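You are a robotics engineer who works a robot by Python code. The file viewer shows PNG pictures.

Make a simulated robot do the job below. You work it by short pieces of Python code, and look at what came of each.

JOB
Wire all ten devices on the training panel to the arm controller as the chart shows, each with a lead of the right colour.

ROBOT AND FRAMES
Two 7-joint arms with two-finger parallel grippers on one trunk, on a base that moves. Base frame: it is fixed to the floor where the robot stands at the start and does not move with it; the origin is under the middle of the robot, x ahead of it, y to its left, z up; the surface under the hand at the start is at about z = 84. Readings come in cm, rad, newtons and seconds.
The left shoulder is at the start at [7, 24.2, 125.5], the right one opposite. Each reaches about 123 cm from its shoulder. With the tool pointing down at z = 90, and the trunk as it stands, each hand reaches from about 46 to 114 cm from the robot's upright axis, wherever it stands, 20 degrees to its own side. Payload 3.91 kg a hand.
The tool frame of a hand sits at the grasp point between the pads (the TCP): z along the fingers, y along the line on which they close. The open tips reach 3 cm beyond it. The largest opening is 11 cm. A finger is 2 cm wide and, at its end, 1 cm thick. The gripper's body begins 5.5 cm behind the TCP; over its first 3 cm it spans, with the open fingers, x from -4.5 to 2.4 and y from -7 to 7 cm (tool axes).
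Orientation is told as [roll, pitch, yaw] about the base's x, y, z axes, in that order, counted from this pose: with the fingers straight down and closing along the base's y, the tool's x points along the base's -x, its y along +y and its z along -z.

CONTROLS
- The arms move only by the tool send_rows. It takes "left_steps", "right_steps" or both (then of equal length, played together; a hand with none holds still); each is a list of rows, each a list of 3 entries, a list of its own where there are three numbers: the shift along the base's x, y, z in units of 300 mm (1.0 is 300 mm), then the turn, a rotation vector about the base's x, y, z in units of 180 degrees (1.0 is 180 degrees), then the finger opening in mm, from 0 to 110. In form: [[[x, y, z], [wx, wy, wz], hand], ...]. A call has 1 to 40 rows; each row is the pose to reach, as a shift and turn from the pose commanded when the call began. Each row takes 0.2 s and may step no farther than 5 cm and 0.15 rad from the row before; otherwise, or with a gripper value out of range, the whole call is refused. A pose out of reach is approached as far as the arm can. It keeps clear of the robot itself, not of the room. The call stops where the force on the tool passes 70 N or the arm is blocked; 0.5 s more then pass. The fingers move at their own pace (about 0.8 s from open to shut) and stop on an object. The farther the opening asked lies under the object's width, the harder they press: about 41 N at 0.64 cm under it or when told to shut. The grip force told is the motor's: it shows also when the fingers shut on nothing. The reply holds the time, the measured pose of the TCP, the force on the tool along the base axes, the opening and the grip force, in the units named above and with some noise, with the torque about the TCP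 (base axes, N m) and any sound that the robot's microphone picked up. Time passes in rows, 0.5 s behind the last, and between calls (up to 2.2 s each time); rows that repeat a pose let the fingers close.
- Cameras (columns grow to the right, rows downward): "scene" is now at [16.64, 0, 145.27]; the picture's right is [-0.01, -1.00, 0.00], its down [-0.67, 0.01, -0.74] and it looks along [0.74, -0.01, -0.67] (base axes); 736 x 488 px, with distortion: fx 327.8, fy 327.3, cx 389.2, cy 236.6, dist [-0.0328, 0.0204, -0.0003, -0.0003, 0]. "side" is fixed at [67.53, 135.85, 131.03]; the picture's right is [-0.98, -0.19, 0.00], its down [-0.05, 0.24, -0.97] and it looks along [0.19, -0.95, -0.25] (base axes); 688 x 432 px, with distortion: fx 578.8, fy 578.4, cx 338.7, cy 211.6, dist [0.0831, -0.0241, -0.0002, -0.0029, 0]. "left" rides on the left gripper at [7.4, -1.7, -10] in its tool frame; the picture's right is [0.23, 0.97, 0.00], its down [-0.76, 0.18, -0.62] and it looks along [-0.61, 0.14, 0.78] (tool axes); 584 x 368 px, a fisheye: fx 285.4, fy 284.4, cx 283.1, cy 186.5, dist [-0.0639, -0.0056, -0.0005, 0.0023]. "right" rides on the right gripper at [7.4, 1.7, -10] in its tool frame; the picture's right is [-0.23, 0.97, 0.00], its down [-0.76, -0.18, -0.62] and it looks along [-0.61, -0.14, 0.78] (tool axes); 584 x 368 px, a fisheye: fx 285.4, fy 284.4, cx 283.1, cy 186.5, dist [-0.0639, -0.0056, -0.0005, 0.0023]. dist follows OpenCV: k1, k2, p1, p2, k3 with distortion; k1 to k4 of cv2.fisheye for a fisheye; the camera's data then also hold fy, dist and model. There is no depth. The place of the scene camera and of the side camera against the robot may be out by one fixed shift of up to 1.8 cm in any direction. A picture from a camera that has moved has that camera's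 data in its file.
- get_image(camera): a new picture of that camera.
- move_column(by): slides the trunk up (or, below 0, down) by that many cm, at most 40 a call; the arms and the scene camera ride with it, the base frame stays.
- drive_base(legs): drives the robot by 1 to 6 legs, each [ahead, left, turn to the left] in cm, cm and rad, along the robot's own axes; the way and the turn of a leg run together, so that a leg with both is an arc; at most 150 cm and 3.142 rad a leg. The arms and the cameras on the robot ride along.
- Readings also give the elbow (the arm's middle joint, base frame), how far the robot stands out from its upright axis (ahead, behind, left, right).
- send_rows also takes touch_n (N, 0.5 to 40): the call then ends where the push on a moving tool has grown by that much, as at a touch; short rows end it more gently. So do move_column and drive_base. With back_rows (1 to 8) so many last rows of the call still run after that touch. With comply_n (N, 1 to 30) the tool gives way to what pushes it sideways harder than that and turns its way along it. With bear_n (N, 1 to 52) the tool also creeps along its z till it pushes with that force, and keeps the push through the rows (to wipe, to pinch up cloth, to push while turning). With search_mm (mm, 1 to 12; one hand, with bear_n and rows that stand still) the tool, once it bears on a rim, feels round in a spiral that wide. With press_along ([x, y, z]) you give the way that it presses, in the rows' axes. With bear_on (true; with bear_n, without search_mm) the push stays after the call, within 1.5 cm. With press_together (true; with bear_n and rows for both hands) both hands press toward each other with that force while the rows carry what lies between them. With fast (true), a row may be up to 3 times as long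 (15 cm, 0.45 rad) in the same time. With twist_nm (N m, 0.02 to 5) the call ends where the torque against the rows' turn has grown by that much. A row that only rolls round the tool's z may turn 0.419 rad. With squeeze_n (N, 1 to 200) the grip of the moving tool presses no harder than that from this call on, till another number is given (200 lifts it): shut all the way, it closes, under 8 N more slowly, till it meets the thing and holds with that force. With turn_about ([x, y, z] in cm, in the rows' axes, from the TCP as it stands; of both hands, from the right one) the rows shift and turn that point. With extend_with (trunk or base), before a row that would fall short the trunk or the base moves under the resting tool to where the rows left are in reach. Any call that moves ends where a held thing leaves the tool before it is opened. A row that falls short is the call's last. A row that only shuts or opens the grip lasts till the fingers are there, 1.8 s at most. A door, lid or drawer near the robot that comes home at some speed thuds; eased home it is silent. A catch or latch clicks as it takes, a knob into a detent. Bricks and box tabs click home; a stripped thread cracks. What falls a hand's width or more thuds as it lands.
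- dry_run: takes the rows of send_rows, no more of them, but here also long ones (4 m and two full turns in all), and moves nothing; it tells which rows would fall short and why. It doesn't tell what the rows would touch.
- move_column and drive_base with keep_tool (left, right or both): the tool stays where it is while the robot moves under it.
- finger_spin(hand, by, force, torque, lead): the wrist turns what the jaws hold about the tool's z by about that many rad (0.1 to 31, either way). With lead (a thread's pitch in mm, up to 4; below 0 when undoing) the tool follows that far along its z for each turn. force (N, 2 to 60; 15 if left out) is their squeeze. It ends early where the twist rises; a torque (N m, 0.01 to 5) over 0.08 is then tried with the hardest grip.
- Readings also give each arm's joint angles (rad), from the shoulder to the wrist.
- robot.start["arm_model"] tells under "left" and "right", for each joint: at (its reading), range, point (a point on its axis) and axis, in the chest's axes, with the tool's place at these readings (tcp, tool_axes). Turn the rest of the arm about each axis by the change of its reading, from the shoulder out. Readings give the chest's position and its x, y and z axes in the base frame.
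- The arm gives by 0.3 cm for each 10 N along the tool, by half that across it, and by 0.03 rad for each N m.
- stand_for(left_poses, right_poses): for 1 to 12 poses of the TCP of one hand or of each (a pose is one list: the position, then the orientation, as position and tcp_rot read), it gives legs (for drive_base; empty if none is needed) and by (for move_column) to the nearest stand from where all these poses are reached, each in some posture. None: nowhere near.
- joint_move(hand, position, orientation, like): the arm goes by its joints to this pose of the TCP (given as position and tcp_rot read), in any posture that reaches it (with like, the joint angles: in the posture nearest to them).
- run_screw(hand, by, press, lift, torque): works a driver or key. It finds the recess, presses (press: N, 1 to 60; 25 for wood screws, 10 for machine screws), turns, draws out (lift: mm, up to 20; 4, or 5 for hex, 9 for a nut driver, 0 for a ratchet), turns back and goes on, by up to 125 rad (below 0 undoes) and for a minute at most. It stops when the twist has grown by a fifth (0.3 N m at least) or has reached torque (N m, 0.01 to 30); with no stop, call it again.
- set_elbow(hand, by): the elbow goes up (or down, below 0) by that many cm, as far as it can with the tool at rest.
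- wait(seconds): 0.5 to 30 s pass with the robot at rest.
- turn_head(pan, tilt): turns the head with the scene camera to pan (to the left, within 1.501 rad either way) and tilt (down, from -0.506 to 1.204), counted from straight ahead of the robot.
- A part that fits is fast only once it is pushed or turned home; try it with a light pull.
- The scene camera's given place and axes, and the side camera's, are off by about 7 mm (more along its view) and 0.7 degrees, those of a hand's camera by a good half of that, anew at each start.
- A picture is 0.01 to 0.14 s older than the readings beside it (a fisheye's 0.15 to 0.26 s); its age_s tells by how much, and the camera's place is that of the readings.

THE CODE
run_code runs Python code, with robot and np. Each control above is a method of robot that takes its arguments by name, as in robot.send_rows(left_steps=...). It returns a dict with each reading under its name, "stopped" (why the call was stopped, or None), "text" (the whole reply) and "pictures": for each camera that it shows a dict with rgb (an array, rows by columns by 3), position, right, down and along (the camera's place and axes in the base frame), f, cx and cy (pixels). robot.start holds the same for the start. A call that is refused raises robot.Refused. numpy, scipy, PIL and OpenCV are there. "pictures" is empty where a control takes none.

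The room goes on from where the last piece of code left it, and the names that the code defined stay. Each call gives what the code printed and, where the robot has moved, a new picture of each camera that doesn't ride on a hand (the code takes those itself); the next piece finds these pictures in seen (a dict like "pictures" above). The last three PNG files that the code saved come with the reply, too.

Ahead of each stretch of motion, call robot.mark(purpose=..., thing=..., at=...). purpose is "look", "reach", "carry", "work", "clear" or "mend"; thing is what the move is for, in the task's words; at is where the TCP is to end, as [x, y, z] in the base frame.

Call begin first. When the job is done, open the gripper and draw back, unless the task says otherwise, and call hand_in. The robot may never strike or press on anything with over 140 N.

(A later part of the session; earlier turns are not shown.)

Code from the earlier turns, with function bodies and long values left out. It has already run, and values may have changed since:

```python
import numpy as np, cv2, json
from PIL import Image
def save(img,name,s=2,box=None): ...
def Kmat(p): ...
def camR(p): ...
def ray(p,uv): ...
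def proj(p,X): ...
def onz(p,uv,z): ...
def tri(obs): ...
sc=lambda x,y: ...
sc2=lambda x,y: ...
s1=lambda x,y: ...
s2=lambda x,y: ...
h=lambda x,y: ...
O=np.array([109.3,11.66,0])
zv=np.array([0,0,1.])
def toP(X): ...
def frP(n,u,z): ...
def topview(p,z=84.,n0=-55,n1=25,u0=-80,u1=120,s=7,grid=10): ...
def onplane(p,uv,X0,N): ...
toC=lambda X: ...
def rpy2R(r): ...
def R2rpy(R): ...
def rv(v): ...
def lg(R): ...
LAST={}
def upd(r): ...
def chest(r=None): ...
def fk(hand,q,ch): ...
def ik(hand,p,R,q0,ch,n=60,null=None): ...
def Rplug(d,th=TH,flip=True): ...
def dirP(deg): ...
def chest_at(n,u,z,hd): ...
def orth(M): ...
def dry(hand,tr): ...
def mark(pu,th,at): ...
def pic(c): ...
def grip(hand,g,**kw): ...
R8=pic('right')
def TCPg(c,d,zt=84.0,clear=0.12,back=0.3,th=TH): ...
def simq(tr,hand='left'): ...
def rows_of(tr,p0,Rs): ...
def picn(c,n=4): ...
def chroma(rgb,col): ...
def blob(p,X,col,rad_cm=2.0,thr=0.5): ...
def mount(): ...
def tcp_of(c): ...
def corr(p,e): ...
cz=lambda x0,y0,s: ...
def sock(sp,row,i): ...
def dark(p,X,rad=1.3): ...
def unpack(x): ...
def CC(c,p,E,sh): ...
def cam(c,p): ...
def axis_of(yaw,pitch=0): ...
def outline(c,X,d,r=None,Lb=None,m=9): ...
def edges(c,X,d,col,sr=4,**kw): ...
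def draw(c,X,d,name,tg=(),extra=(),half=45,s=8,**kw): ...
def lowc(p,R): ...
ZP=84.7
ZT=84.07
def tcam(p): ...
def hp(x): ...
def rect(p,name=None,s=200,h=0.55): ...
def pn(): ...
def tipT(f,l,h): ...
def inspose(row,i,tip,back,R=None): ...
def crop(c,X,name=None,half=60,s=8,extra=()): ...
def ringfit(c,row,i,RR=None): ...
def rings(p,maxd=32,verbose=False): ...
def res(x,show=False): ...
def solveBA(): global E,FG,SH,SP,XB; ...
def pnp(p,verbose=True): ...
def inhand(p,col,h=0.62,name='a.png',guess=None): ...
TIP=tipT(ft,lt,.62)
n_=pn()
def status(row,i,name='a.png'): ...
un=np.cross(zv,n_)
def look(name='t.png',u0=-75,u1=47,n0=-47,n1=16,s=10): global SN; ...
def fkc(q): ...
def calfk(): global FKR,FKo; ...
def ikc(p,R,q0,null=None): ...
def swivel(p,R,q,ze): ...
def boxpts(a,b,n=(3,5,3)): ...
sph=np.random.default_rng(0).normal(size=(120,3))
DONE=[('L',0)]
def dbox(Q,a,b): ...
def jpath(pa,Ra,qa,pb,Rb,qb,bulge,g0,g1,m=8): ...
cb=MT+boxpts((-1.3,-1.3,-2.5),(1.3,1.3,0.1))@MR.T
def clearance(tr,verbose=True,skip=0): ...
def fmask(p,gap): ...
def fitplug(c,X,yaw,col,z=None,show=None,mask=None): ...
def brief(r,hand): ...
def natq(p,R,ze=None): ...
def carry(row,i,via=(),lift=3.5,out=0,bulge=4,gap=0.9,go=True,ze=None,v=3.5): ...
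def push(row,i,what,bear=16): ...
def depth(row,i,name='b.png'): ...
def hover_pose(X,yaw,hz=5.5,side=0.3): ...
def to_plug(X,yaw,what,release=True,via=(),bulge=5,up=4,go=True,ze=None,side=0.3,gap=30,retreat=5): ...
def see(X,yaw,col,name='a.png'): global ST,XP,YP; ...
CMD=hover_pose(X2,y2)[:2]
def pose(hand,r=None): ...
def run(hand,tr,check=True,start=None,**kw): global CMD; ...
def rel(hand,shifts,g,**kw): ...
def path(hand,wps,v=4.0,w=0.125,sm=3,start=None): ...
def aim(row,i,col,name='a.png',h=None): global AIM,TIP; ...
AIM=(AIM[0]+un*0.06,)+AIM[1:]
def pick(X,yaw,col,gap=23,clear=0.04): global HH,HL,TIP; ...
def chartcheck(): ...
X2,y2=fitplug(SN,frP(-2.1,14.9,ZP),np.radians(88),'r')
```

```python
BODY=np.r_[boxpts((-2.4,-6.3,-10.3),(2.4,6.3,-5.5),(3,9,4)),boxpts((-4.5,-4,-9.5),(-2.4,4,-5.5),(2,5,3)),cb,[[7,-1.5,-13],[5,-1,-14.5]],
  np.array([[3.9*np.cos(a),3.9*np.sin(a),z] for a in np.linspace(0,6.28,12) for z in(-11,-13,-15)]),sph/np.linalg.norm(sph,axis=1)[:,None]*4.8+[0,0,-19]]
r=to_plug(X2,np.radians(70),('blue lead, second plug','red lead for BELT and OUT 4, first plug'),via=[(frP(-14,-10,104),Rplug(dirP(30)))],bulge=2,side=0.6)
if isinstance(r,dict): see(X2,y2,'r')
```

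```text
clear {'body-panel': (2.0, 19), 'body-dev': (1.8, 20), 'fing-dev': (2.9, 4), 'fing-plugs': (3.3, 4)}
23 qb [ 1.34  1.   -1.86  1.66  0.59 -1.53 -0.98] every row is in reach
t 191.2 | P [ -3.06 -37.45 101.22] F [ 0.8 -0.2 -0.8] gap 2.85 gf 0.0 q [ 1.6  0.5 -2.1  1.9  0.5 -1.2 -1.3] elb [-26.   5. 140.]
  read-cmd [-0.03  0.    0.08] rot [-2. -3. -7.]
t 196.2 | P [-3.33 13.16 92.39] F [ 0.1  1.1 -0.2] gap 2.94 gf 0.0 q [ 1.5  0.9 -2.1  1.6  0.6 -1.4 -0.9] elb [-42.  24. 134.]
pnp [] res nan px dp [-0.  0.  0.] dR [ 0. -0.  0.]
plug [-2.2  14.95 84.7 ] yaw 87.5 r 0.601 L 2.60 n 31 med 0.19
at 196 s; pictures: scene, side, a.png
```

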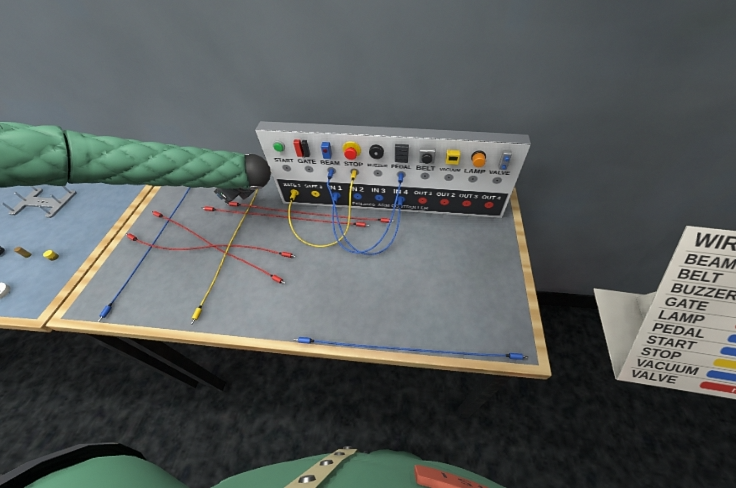

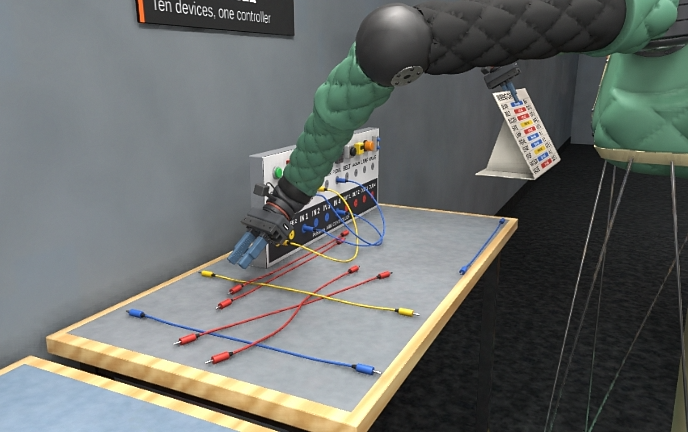

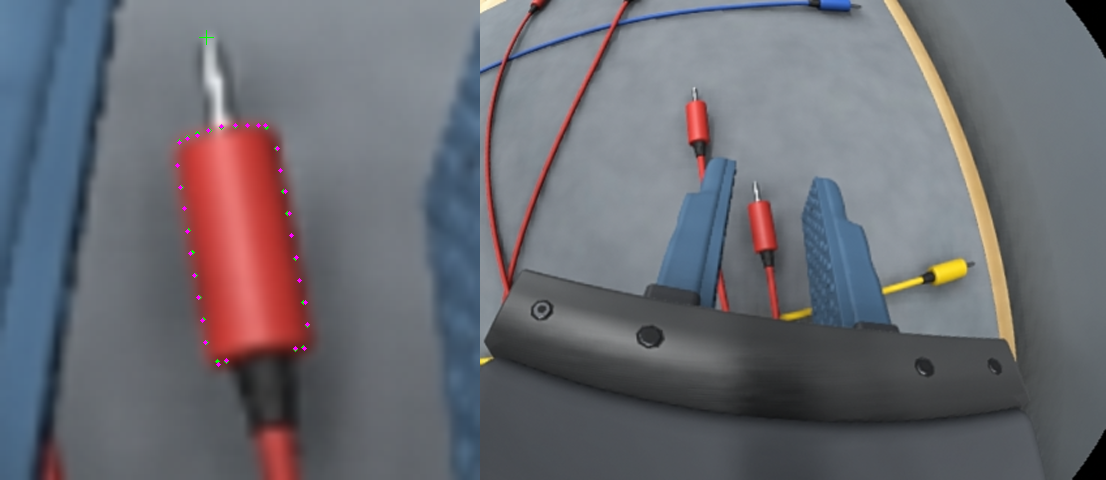

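```python
yt=np.radians(70); Xe=(XP+X2)/2-0.45*axis_of(YP)+0.4*axis_of(yt)
ok=pick(Xe,yt,'r',gap=24)
ft,lt,yw,im=inhand(HL,'r',HH)
Image.fromarray(np.hstack([cv2.resize(im,(260,500)),cv2.resize(HL['rgb'][:,60:540],(652,500),interpolation=cv2.INTER_CUBIC)])).save('a.png')
```

```text
clear {'body-panel': (1.9, 2), 'body-dev': (1.7, 1), 'body-table': (2.8, 5), 'fing-table': (-0.0, 5)}
  read-cmd [-0.03 -0.01  0.21] rot [-2. -2. -3.]
t 198.3 | P [-2.67 12.92 86.95] F [-0.4 -0.2  1.7] gap 1.13 gf 40.7 q [ 1.4  0.9 -2.1  1.5  0.6 -1.4 -0.8] elb [-40.  22. 131.]
corner z 84.16 84.25 h 0.52
front arc 2.02 width 1.17 l0 0.03 yaw 1.6 -> tip f 3.27 l 0.07
front arc 2.02 width 1.17 l0 0.03 yaw 1.6 -> tip f 3.27 l 0.07
at 198 s; pictures: scene, side, a.png
```

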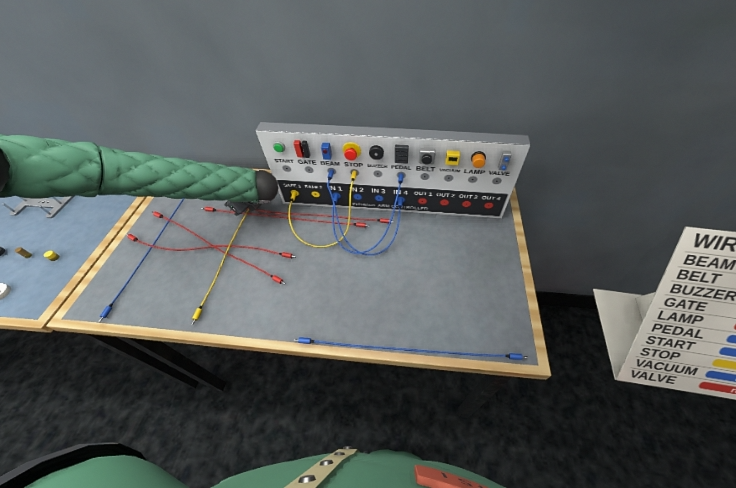

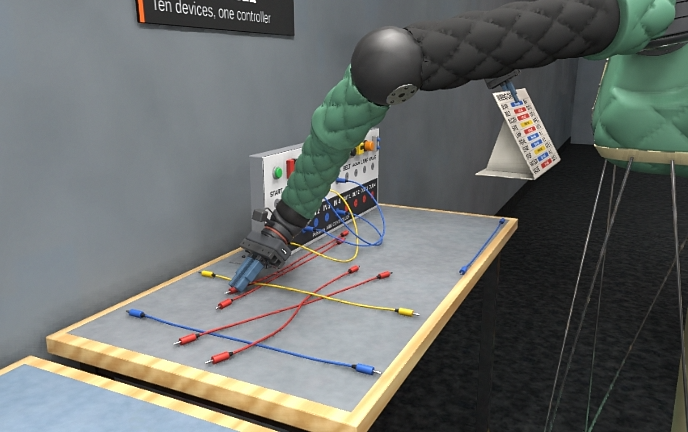

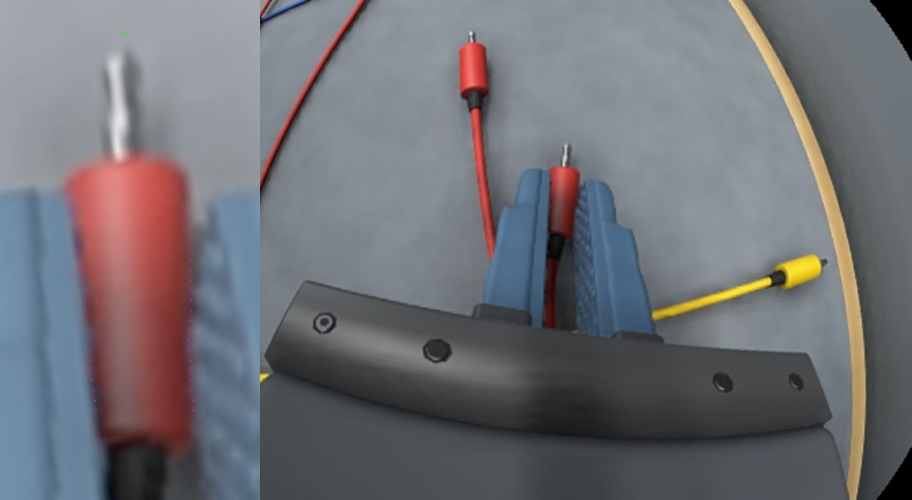

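```python
p,R=pose('left')
wps=[(p+zv*2+un*0.5,R,0,1.5),(frP(-4,30,98),Rplug(dirP(78)),0),(frP(-6,37,112),Rplug(dirP(72)),0),(frP(-9,30,124),Rplug(dirP(55)),0),(frP(-14,20,133),Rplug(dirP(35)),0)]
tr=path('left',wps,v=3.0,sm=4); clearance(tr); print(len(tr))
mark('carry','red lead, drawn out from under the loops, first plug to OUT 4',inspose('L',9,TIP,-1.35)[0])
r=run('left',tr)
```

```text
clear {'body-panel': (2.0, 0), 'body-dev': (2.6, 2), 'body-table': (3.0, 0), 'fing-table': (0.2, 0)}
27
  read-cmd [0.03 0.22 0.14] rot [-3.  2.  0.]
t 204.0 | P [-13.97  20.22 133.14] F [ 0.2 -0.4 -0.6] gap 1.13 gf 40.9 q [ 1.9  1.5 -1.8  2.1  0.8 -1.3 -1.9] elb [-70.  36. 141.]
at 204 s; pictures: scene, side
```

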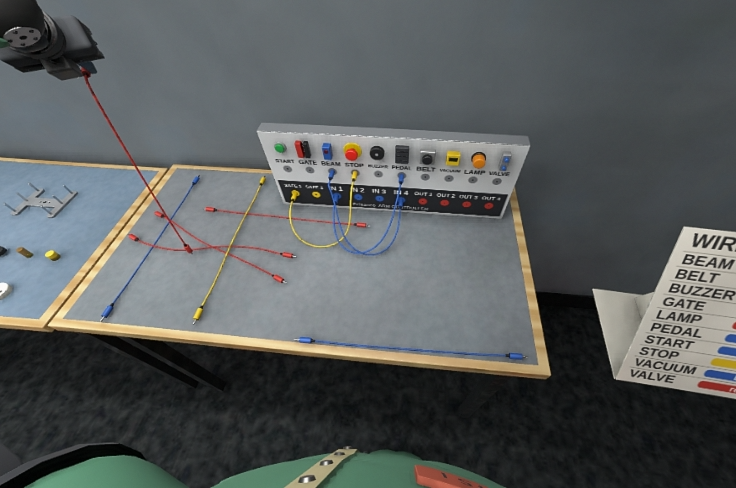

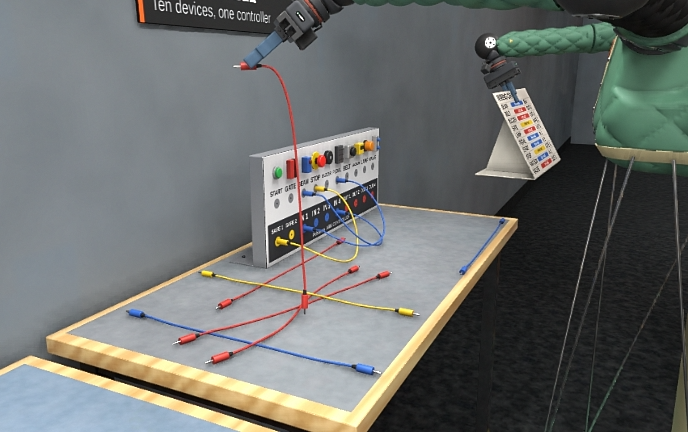

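```python
pi_,Ri=inspose('L',9,TIP,0.9); pi_=pi_+zv*0.07
wps=[(frP(-22,-5,133.5),Rplug(dirP(10)),0),(frP(-24,-22,131),Ri,0),(frP(-25,-30,125),Ri,0),(frP(-24,-46,116),Ri,0),(frP(-20,-59,103),Ri,0),(pi_-n_*6+zv*1.5,Ri,0),(pi_-n_*2,Ri,0,2),(pi_,Ri,0,1.0)]
tr=path('left',wps,v=3.9,sm=4); clearance(tr); print(len(tr))
r=run('left',tr)
if r: aim('L',9,'r')
```

```text
clear {'fing-panel': (2.6, 34)}
36
DRY: left hand would fall short: row 11, 12, 13, 14, 15, 16, 17, 18 (row 11: joint 4 at its end (1 is at the shoulder); short by 2.7 cm and 0.035 rad; another posture of the arm reaches the last pose; with extend_with the robot looks for a place from which the rows are in reach)
at 206 s; pictures: scene, side
```

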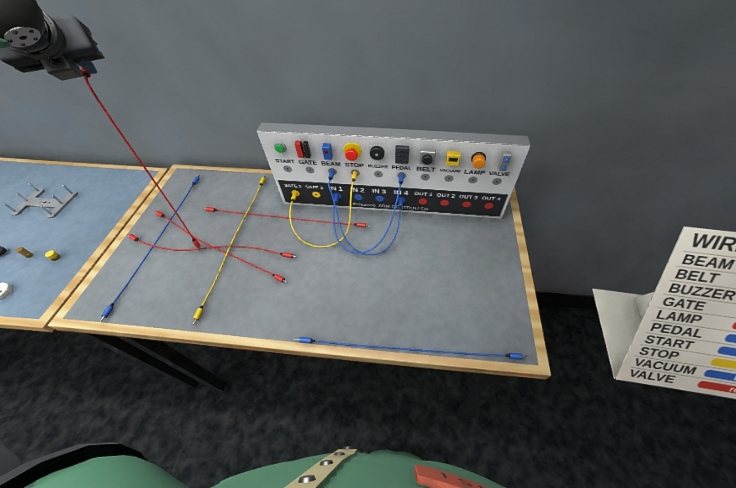

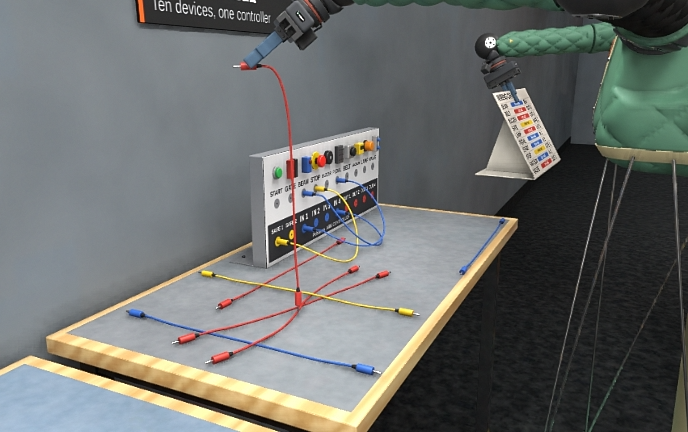

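```python
R38=Rplug(n_,np.radians(38))
wps=[(frP(-20,-5,133.5),Rplug(dirP(10),np.radians(42)),0),(frP(-22.5,-22,131),R38,0),(frP(-24,-30,125),R38,0),(frP(-25,-46,116),Rplug(n_,np.radians(45)),0),(frP(-21,-59,103),Ri,0),(pi_-n_*6+zv*1.5,Ri,0),(pi_-n_*2,Ri,0,2),(pi_,Ri,0,1.0)]
tr=path('left',wps,v=3.9,sm=4); clearance(tr); print(len(tr))
r=run('left',tr)
if r: aim('L',9,'r')
```

```text
clear {'fing-panel': (2.6, 34)}
36
  read-cmd [-0.31  0.    0.05] rot [-6.  3. -8.]
t 213.5 | P [ -5.88 -63.02  91.63] F [ 0.8  0.2 -1.1] gap 1.13 gf 40.5 q [ 1.4  0.  -2.1  1.6  0.4 -1.3 -1.1] elb [-23. -19. 129.]
pnp ['L6', 'L7', 'L8', 'L9'] res 0.05 px dp [-0.18 -0.12  0.04] dR [ 0.9   0.25 -0.33]
front arc 2.01 width 1.18 l0 0.01 yaw 0.8 -> tip f 3.26 l 0.03
tip-socket pnp [-1.32 -0.06  0.22] cmd [-0.91 -0.04  0.07] read [-1.22 -0.09  0.11]
at 214 s; pictures: scene, side, a.png
```

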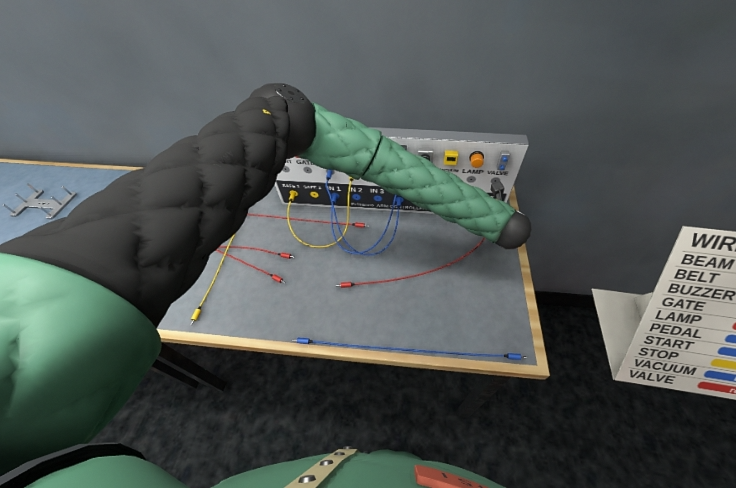

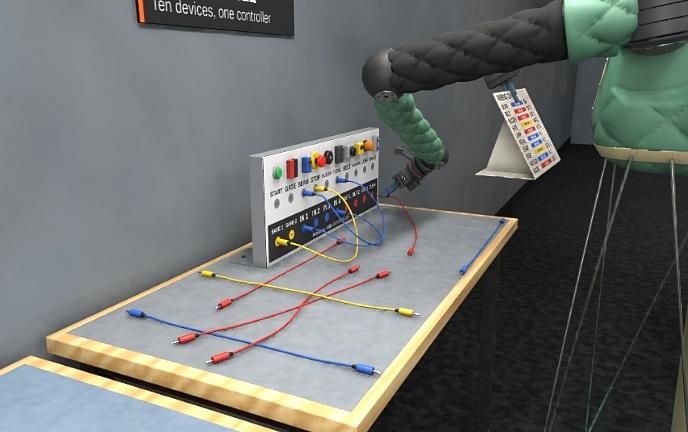

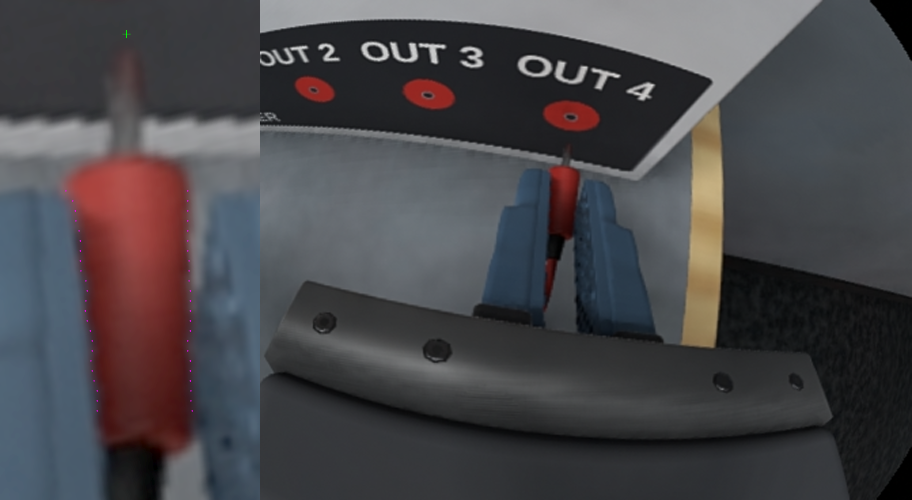

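```python
def push(row,i,what,bear=16,dz=0.08,du=0.0):
    e=-AIM[0]+zv*dz+un*du; dn=e@n_; lat=e-n_*dn
    mark('work',what,inspose(row,i,TIP,-1.35)[0])
    rel('left',[lat+n_*(dn-0.35)*s for s in(.5,1)],0)
    r=rel('left',[np.zeros(3)]*2,0,bear_n=bear,search_mm=5,press_along=n_.tolist())
    snap='snap' in r['text']
    d=depth(row,i)
    if snap and d>1.2:
        F0=np.array(r['left_ft_force'])@n_
        r=rel('left',[-n_*s for s in np.arange(0.07,0.6,0.07)],0,touch_n=float(np.clip(3-F0,3,8)))
        d=depth(row,i)
        if r['stopped'] and d>1.2 and (row,i) not in DONE: DONE.append((row,i)); print('HOLDS',DONE)
    return r
_brief0=brief
def brief(r,hand):
    print('t',r['t'],'| P',toP(pose(hand,r)[0]),'F',toP(np.array(r[hand+'_ft_force'])+O).round(1),'gap',r[hand+'_finger_gap'],'q',np.round(r[hand+'_joint angles'],1),'elb',toP(r[hand+'_elbow']).round(0))
    known=('t:','left_','right_','trunk travel','robot x','stands out','chest ','head pan','left joints allow','right joints allow')
    for l in r['text'].split('\n'):
        if l.strip() and not l.startswith(known): print('   >>',l.split('; the commanded')[0][:140])
r=push('L',9,'red lead, push the plug into OUT 4',dz=0.12)
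look('a.png',s=9)
```

```text
read-cmd [-0.15  0.22  0.06] rot [-6.  3. -8.]
t 214.2 | P [ -4.95 -62.75  91.62] F [-0.8 -0.9 -0.6] gap 1.13 q [ 1.4  0.  -2.1  1.5  0.4 -1.3 -1.2] elb [-23. -18. 129.]
  read-cmd [ 0. -0.  0.] rot [0. 0. 0.]
t 218.5 | P [ -3.09 -62.86  91.84] F [-3.8 -0.   0.6] gap 1.13 q [ 1.4  0.  -2.   1.5  0.5 -1.2 -1.2] elb [-23. -19. 129.]
   >> the left tool went since the first touch: [0.95, -0.3, 0.12]
   >> heard: snap
   >> stopped in row 2 (left hand): it sank and bears again, or is held from two sides
tip-socket [1.42 0.07 0.12] 5
  read-cmd [0. 0. 0.] rot [0. 0. 0.]
t 220.1 | P [ -3.1  -62.85  91.82] F [-0.5  0.4 -0.6] gap 1.13 q [ 1.4  0.  -2.   1.5  0.5 -1.2 -1.2] elb [-23. -19. 129.]
   >> stopped in row 6 (left hand): the force on the tool changed by as much as was asked
tip-socket [1.41 0.07 0.14] 5
HOLDS [('L', 0), ('U', 3), ('L', 5), ('U', 2), ('L', 2), ('U', 5), ('L', 9)]
at 220 s; pictures: scene, side, b.png, a.png
```

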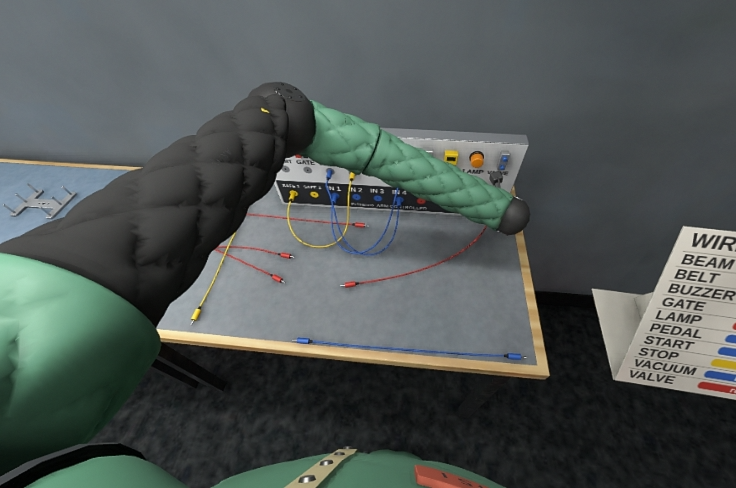

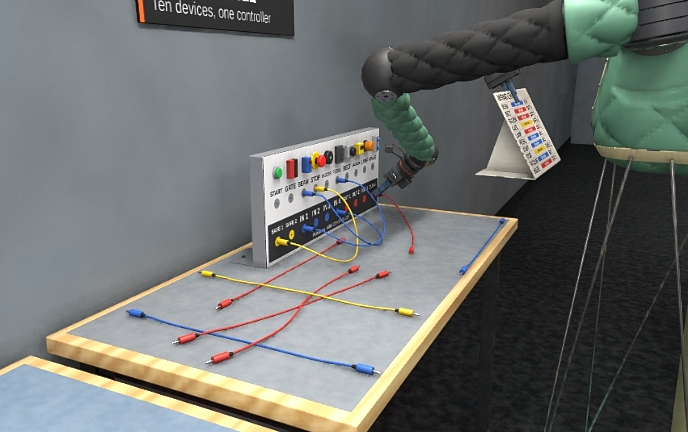

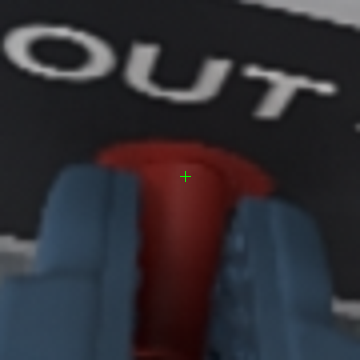

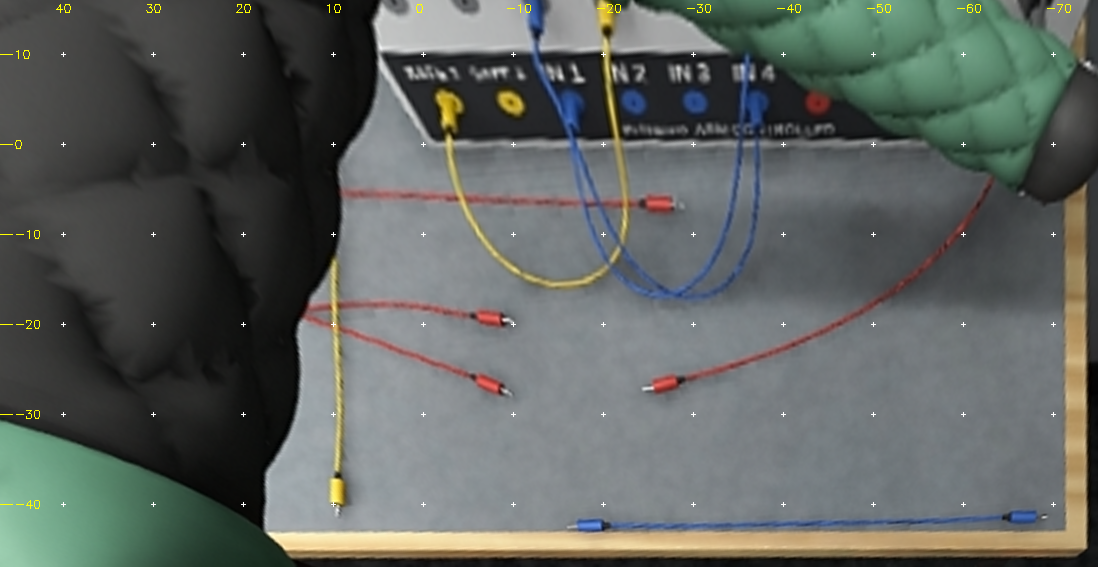

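```python
X2,y2=fitplug(SN,frP(-26.7,-26.9,ZP),np.radians(104),'r')
kw=dict(via=[(frP(-20,-50,99),Rplug(dirP(35)))],bulge=1,retreat=6,ze=138)
tr=to_plug(X2,y2,None,go=False,**kw)
g,Rg=TCPg(X2,axis_of(y2),ZT,.04,.4); t=dry('left',tr+[(g,Rg,23)]); print(t)
if t=='every row is in reach':
    r=to_plug(X2,y2,('red lead, first plug','red lead for BELT and OUT 4, second plug'),**kw)
    if isinstance(r,dict): see(X2,y2,'r')
```

```text
plug [-26.57 -26.85  84.7 ] yaw 104.3 r 0.600 L 2.60 n 31 med 0.02
clear {}
25 qb [ 1.57  0.36 -2.2   1.92  1.57 -1.82  0.28] every row is in reach
NOT RUN
every row is in reach
clear {}
25 qb [ 1.57  0.36 -2.2   1.92  1.57 -1.82  0.28] every row is in reach
t 220.7 | P [ -3.09 -62.88  91.87] F [0.2 0.8 1.1] gap 2.86 q [ 1.4  0.  -2.   1.5  0.5 -1.2 -1.2] elb [-23. -19. 129.]
  read-cmd [0.1  0.09 0.21] rot [-2. -1.  3.]
t 226.0 | P [-26.25 -28.83  92.52] F [-0.2 -0.9  0.8] gap 2.96 q [ 1.5  0.3 -2.2  1.9  1.5 -1.8  0.3] elb [-24.  -2. 134.]
pnp ['L4'] res 0.01 px dp [-0.02 -0.01 -0.03] dR [ 0.03  0.31 -0.07]
plug [-26.55 -26.8   84.7 ] yaw 105.6 r 0.601 L 2.59 n 31 med 0.22
at 226 s; pictures: scene, side, a.png
```

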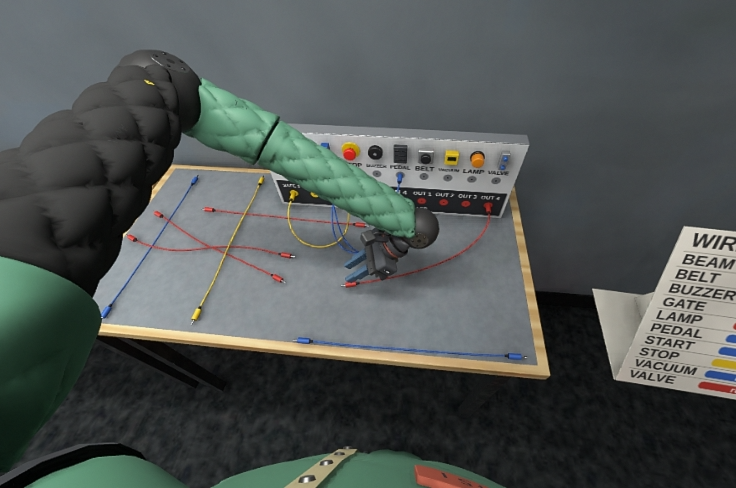

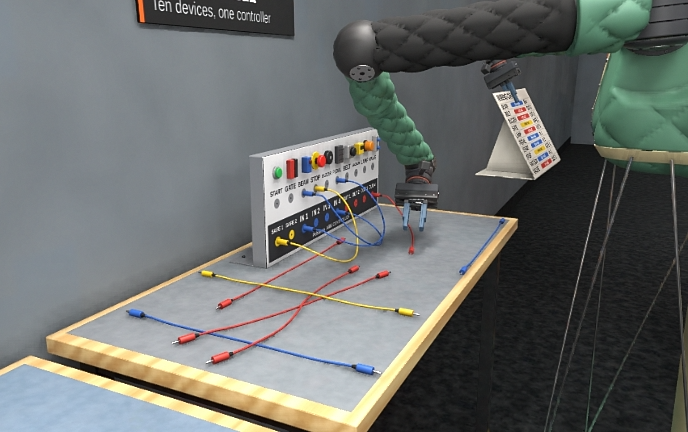

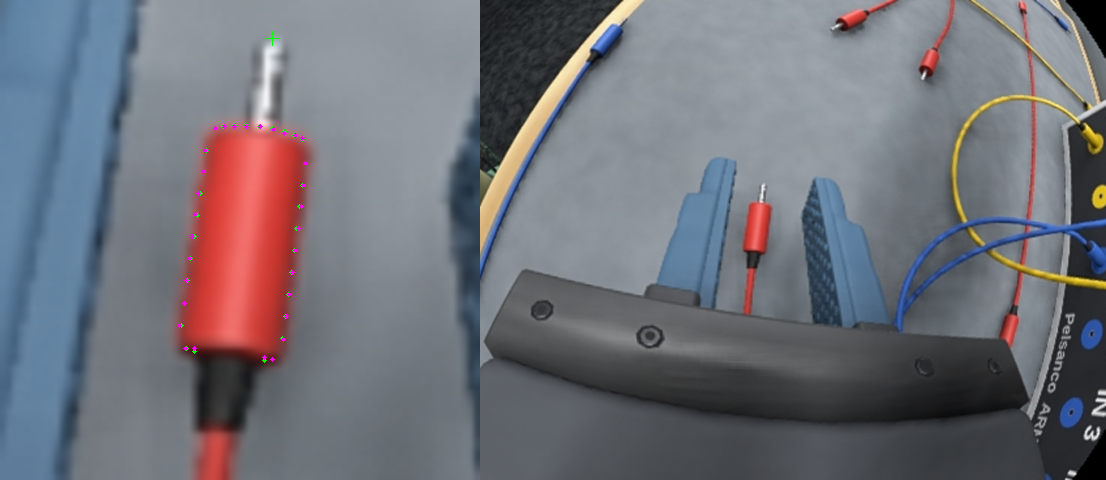

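```python
if pick(XP,YP,'r'):
    mark('carry','red lead, second plug to BELT',inspose('U',6,TIP,-1.35)[0])
    r=carry('U',6,via=[(frP(-20,-39,98),Rplug(dirP(45)))],lift=3,bulge=0,ze=138)
    if r: aim('U',6,'r')
```

```text
clear {'body-table': (2.7, 5), 'fing-table': (-0.1, 5)}
  read-cmd [ 0.07 -0.08 -0.04] rot [-6. -1.  3.]
t 228.2 | P [-25.97 -28.89  86.64] F [0.1 0.  0.4] gap 1.15 q [ 1.4  0.3 -2.2  1.8  1.5 -1.8  0.3] elb [-25.  -2. 130.]
corner z 84.07 83.94 h 0.66
front arc 2.09 width 1.23 l0 -0.01 yaw -1.1 -> tip f 3.34 l -0.04
clear {'body-table': (2.9, 0), 'fing-panel': (2.7, 23), 'fing-dev': (3.5, 23), 'fing-table': (0.1, 0)}
24 qb [ 1.56  0.39 -2.1   1.96  0.42 -1.3  -1.15]
  read-cmd [ 0.01 -0.14  0.07] rot [-2.  3.  6.]
t 233.5 | P [ -5.65 -43.86 100.93] F [-0.9  0.5  0.1] gap 1.15 q [ 1.6  0.3 -2.2  1.9  0.5 -1.2 -1.1] elb [-24.  -2. 141.]
pnp ['U3', 'U4', 'U5', 'U6', 'U7', 'U8', 'U9', 'L4', 'L5', 'L7', 'L8'] res 0.11 px dp [-0.14 -0.19 -0.03] dR [-0.97 -0.79  0.64]
front arc 2.07 width 1.24 l0 0.01 yaw -0.4 -> tip f 3.32 l -0.00
tip-socket pnp [-1.05 -0.01  0.02] cmd [-0.92  0.04  0.  ] read [-0.92 -0.08  0.06]
at 233 s; pictures: scene, side, a.png
```

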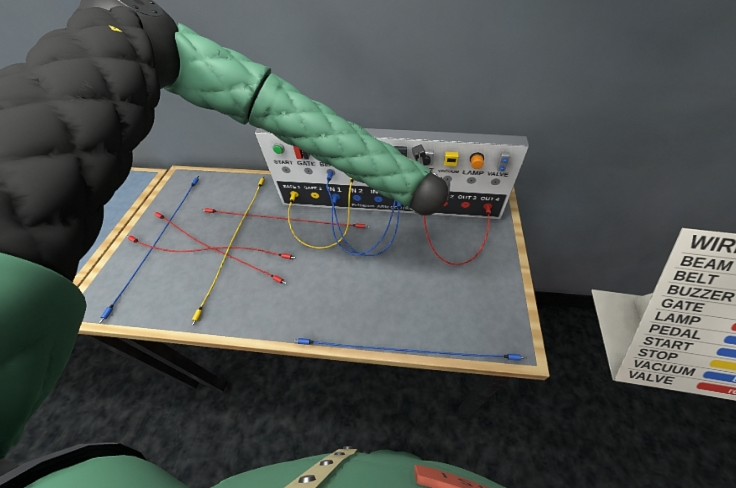

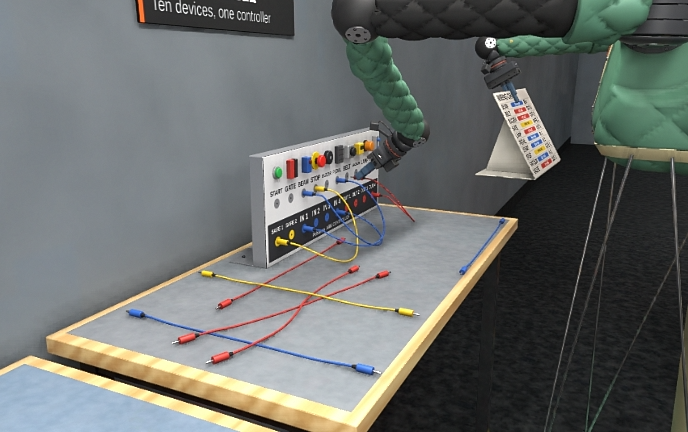

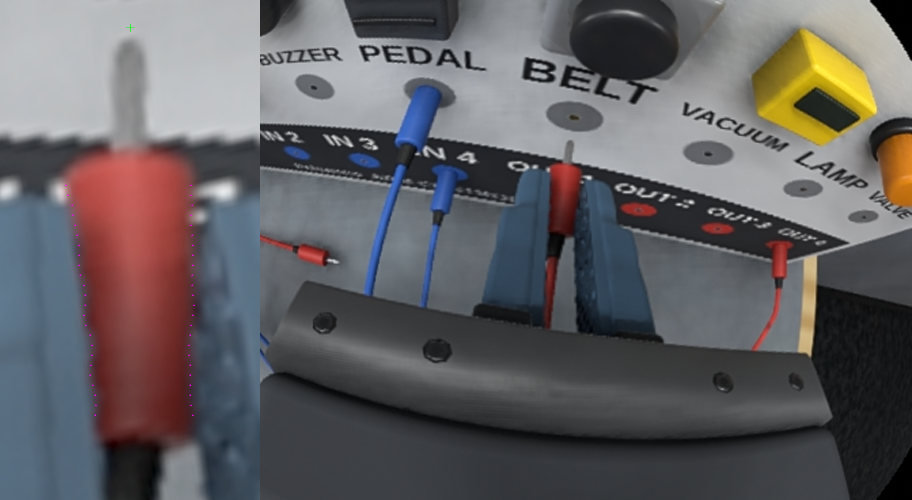

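```python
r=push('U',6,'red lead, push the plug into BELT')
look('a.png',s=9)
```

```text
read-cmd [-0.06 -0.07  0.06] rot [-2.  3.  6.]
t 234.3 | P [ -5.09 -43.8  100.98] F [-0.1  0.6  0.4] gap 1.15 q [ 1.6  0.3 -2.2  1.9  0.5 -1.2 -1.1] elb [-24.  -2. 141.]
  read-cmd [-0. -0.  0.] rot [0. 0. 0.]
t 239.6 | P [ -3.07 -43.74 101.25] F [-2.1  1.2  0.4] gap 1.15 q [ 1.6  0.3 -2.2  1.8  0.6 -1.2 -1.2] elb [-24.  -2. 142.]
   >> the left tool went since the first touch: [0.69, -0.24, 0.21]
   >> heard: snap
   >> stopped in row 2 (left hand): it sank and bears again, or is held from two sides
tip-socket [1.43 0.03 0.09] 6
  read-cmd [-0. -0.  0.] rot [0. 0. 0.]
t 241.1 | P [ -3.08 -43.72 101.24] F [ 0.3 -0.8 -2. ] gap 1.15 q [ 1.6  0.3 -2.2  1.8  0.6 -1.2 -1.2] elb [-24.  -2. 142.]
   >> stopped in row 5 (left hand): the force on the tool changed by as much as was asked
tip-socket [1.43 0.03 0.09] 6
HOLDS [('L', 0), ('U', 3), ('L', 5), ('U', 2), ('L', 2), ('U', 5), ('L', 9), ('U', 6)]
at 241 s; pictures: scene, side, b.png, a.png
```

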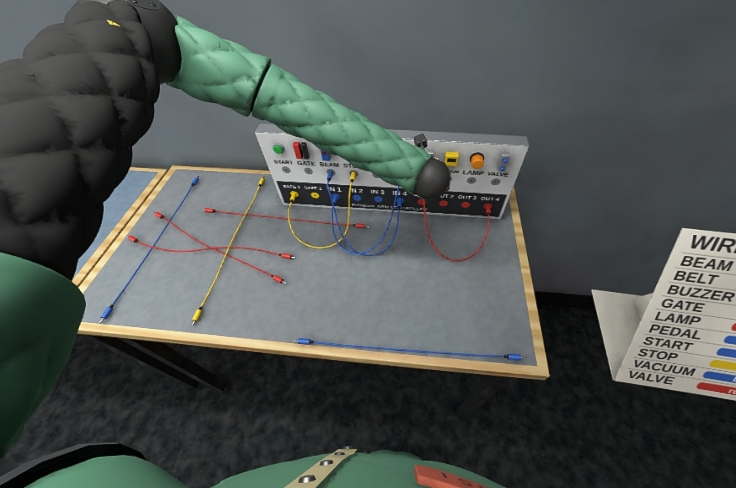

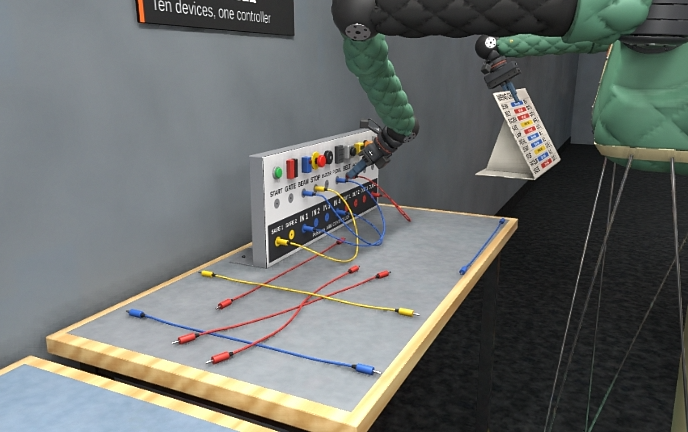

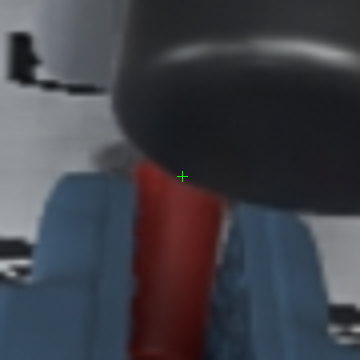

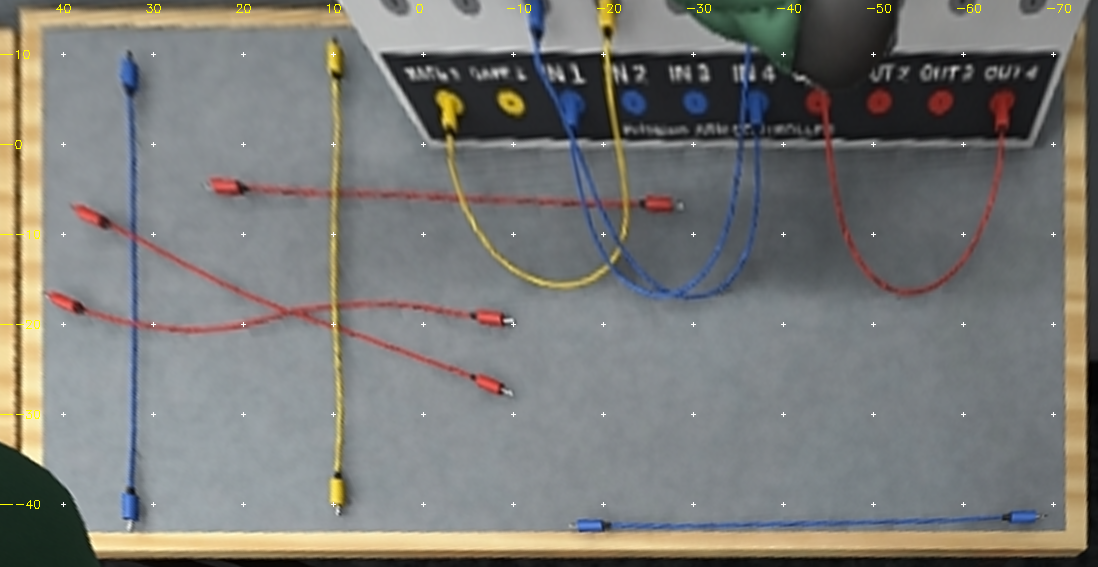

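```python
X2,y2=fitplug(SN,frP(9.7,9.8,ZP),np.radians(0),'y')
kw=dict(via=[(frP(-11,-8,106),Rplug(dirP(0))),(frP(-6,9,102),Rplug(dirP(0)))],bulge=0,retreat=5)
tr=to_plug(X2,y2,None,go=False,**kw)
g,Rg=TCPg(X2,axis_of(y2),ZT,.04,.4); t=dry('left',tr+[(g,Rg,23)]); print(t); simq(tr[::2]+[(g,Rg,23)])
```

```text
plug [ 9.48  9.94 84.7 ] yaw 2.4 r 0.600 L 2.60 n 31 med 0.11
clear {'body-panel': (3.4, 21), 'fing-dev': (2.8, 4), 'fing-plugs': (3.4, 4)}
27 qb [ 1.3   1.07 -1.81  1.55  0.46 -0.51 -1.84] every row is in reach
NOT RUN
every row is in reach
0 [ 1.63  0.34 -2.17  1.83  0.55 -1.15 -1.17] 0.0 [-23.95  -2.89 142.04]
3 [ 1.7   0.51 -2.21  2.05  0.49 -1.19 -1.14] 0.0 [-27.45   5.73 145.23]
6 [ 1.82  0.93 -2.39  2.15  0.28 -0.96 -1.27] 0.0 [-42.18  23.97 146.8 ]
9 [ 1.85  1.14 -2.49  1.89  0.21 -0.56 -1.4 ] 0.0 [-51.74  30.31 145.12]
12 [ 1.6   0.92 -2.36  1.47  0.16 -0.4  -1.25] 0.0 [-41.16  23.54 139.51]
14 [ 1.44  0.89 -2.26  1.38  0.04 -0.39 -1.17] 0.0 [-40.32  22.28 134.1 ]
at 241 s; pictures: scene, side
```

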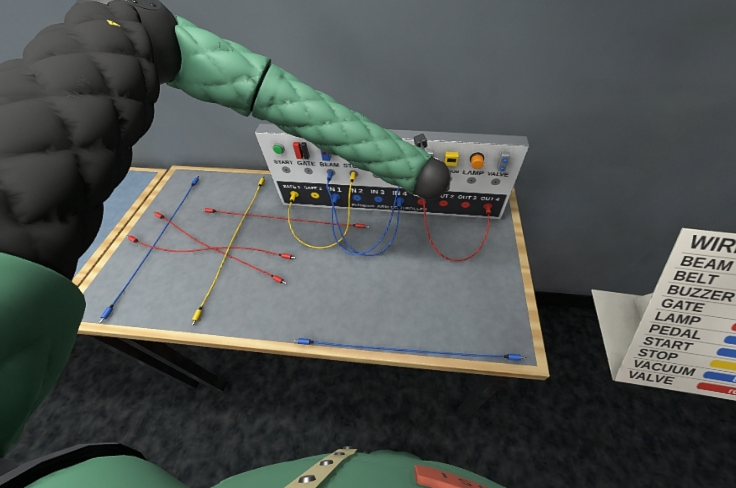

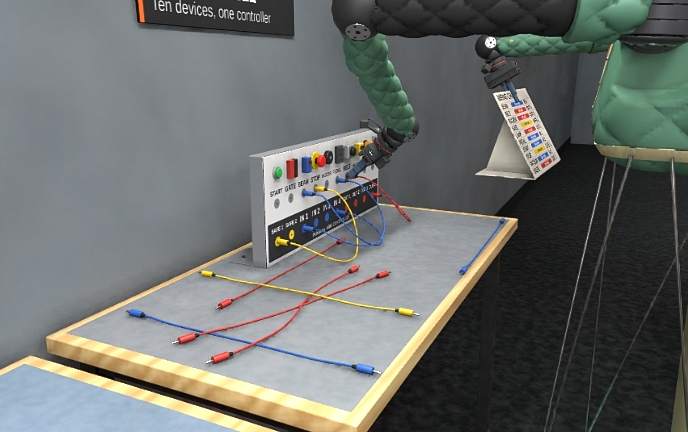

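```python
r=to_plug(X2,y2,('red lead, second plug','yellow lead for GATE and SAFE 2, first plug'),**kw)
if isinstance(r,dict): see(X2,y2,'y')
```

```text
clear {'body-panel': (3.4, 21), 'fing-dev': (2.8, 4), 'fing-plugs': (3.4, 4)}
27 qb [ 1.3   1.07 -1.81  1.55  0.46 -0.51 -1.84] every row is in reach
t 241.8 | P [ -3.11 -43.69 101.29] F [-0.5  0.1  0.6] gap 2.86 q [ 1.6  0.3 -2.2  1.8  0.6 -1.2 -1.2] elb [-24.  -2. 142.]
  read-cmd [-0.01 -0.02  0.27] rot [0. 2. 3.]
t 247.9 | P [ 7.4  10.13 92.58] F [ 0.1 -0.2  0.9] gap 2.93 q [ 1.4  1.  -2.1  1.5  0.3 -0.5 -1.5] elb [-45.  27. 134.]
pnp [] res nan px dp [0. 0. 0.] dR [-0. -0.  0.]
plug [ 9.43 10.01 84.7 ] yaw 0.2 r 0.601 L 2.60 n 31 med 0.12
at 248 s; pictures: scene, side, a.png
```

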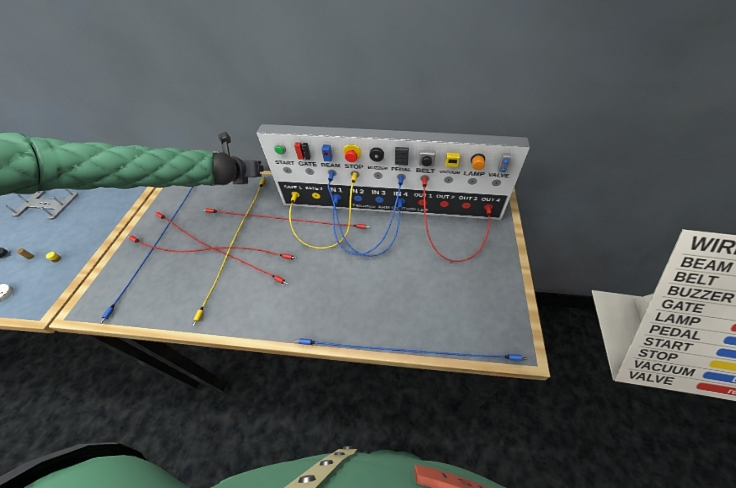

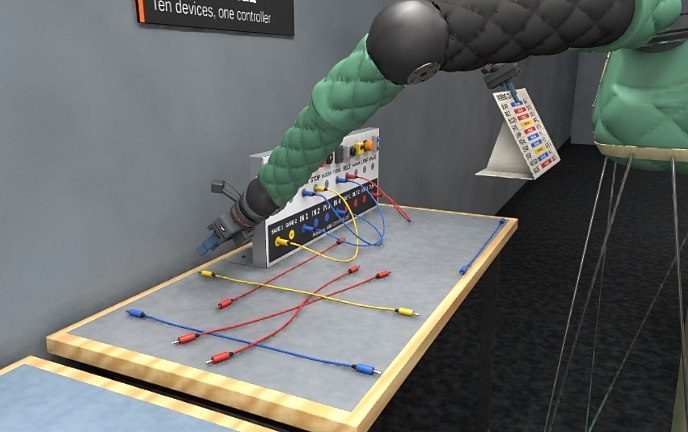

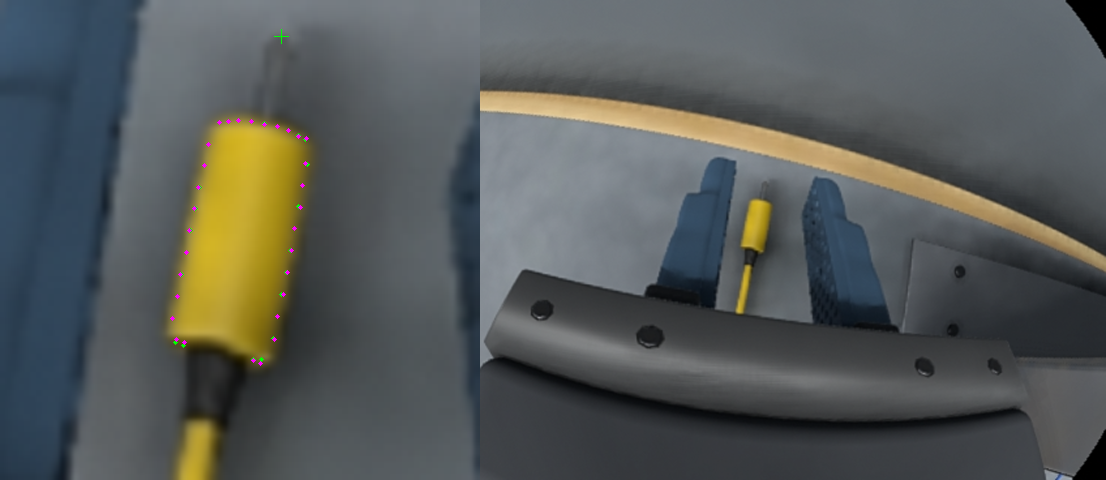

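```python
if pick(XP,YP,'y'):
    mark('carry','yellow lead, first plug to SAFE 2',inspose('L',1,TIP,-1.35)[0])
    p,R=pose('left'); pi_,Ri=inspose('L',1,TIP,0.9); pi_=pi_+zv*.07
    wps=[(p+zv*2,R,0,1.5),(frP(2,10.5,99),Ri,0),(frP(-8,7,107),Ri,0),(frP(-8.5,-8,103),Ri,0),(pi_-n_*2.5+zv*3,Ri,0),(pi_-n_*1.5,Ri,0,2),(pi_,Ri,0,1.0)]
    tr=path('left',wps,v=3.5,sm=3.5); clearance(tr); print(len(tr))
    r=run('left',tr)
    if r: aim('L',1,'y')
```

```text
clear {'body-panel': (3.6, 0), 'body-table': (2.7, 5), 'fing-table': (-0.1, 5)}
  read-cmd [-0.18 -0.25  0.14] rot [6. 8. 4.]
t 250.0 | P [ 7.24  9.76 86.84] F [ 0.2  1.1 -0.2] gap 1.17 q [ 1.3  1.  -2.   1.4  0.2 -0.4 -1.5] elb [-44.  25. 131.]
corner z 84.02 84.13 h 0.61
front arc 2.10 width 1.23 l0 -0.04 yaw -0.4 -> tip f 3.35 l -0.05
clear {'body-panel': (3.7, 1), 'body-table': (2.9, 0), 'fing-panel': (2.8, 22), 'fing-dev': (3.1, 12), 'fing-table': (0.2, 0)}
23
  read-cmd [-0.14 -0.04  0.16] rot [-0.  5.  4.]
t 254.7 | P [ -5.84 -11.74  91.65] F [-0.5  0.1 -0.1] gap 1.17 q [ 1.4  0.9 -2.1  1.9  0.1 -0.9 -1.3] elb [-42.  24. 132.]
pnp ['U2', 'L0', 'L1', 'L2', 'L3'] res 0.06 px dp [-0.11 -0.03 -0.06] dR [-0.67  1.43  0.12]
front arc 2.11 width 1.23 l0 -0.03 yaw -0.6 -> tip f 3.36 l -0.05
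tip-socket pnp [-1.21 -0.06  0.06] cmd [-0.89  0.    0.07] read [-1.04 -0.02  0.2 ]
at 255 s; pictures: scene, side, a.png
```

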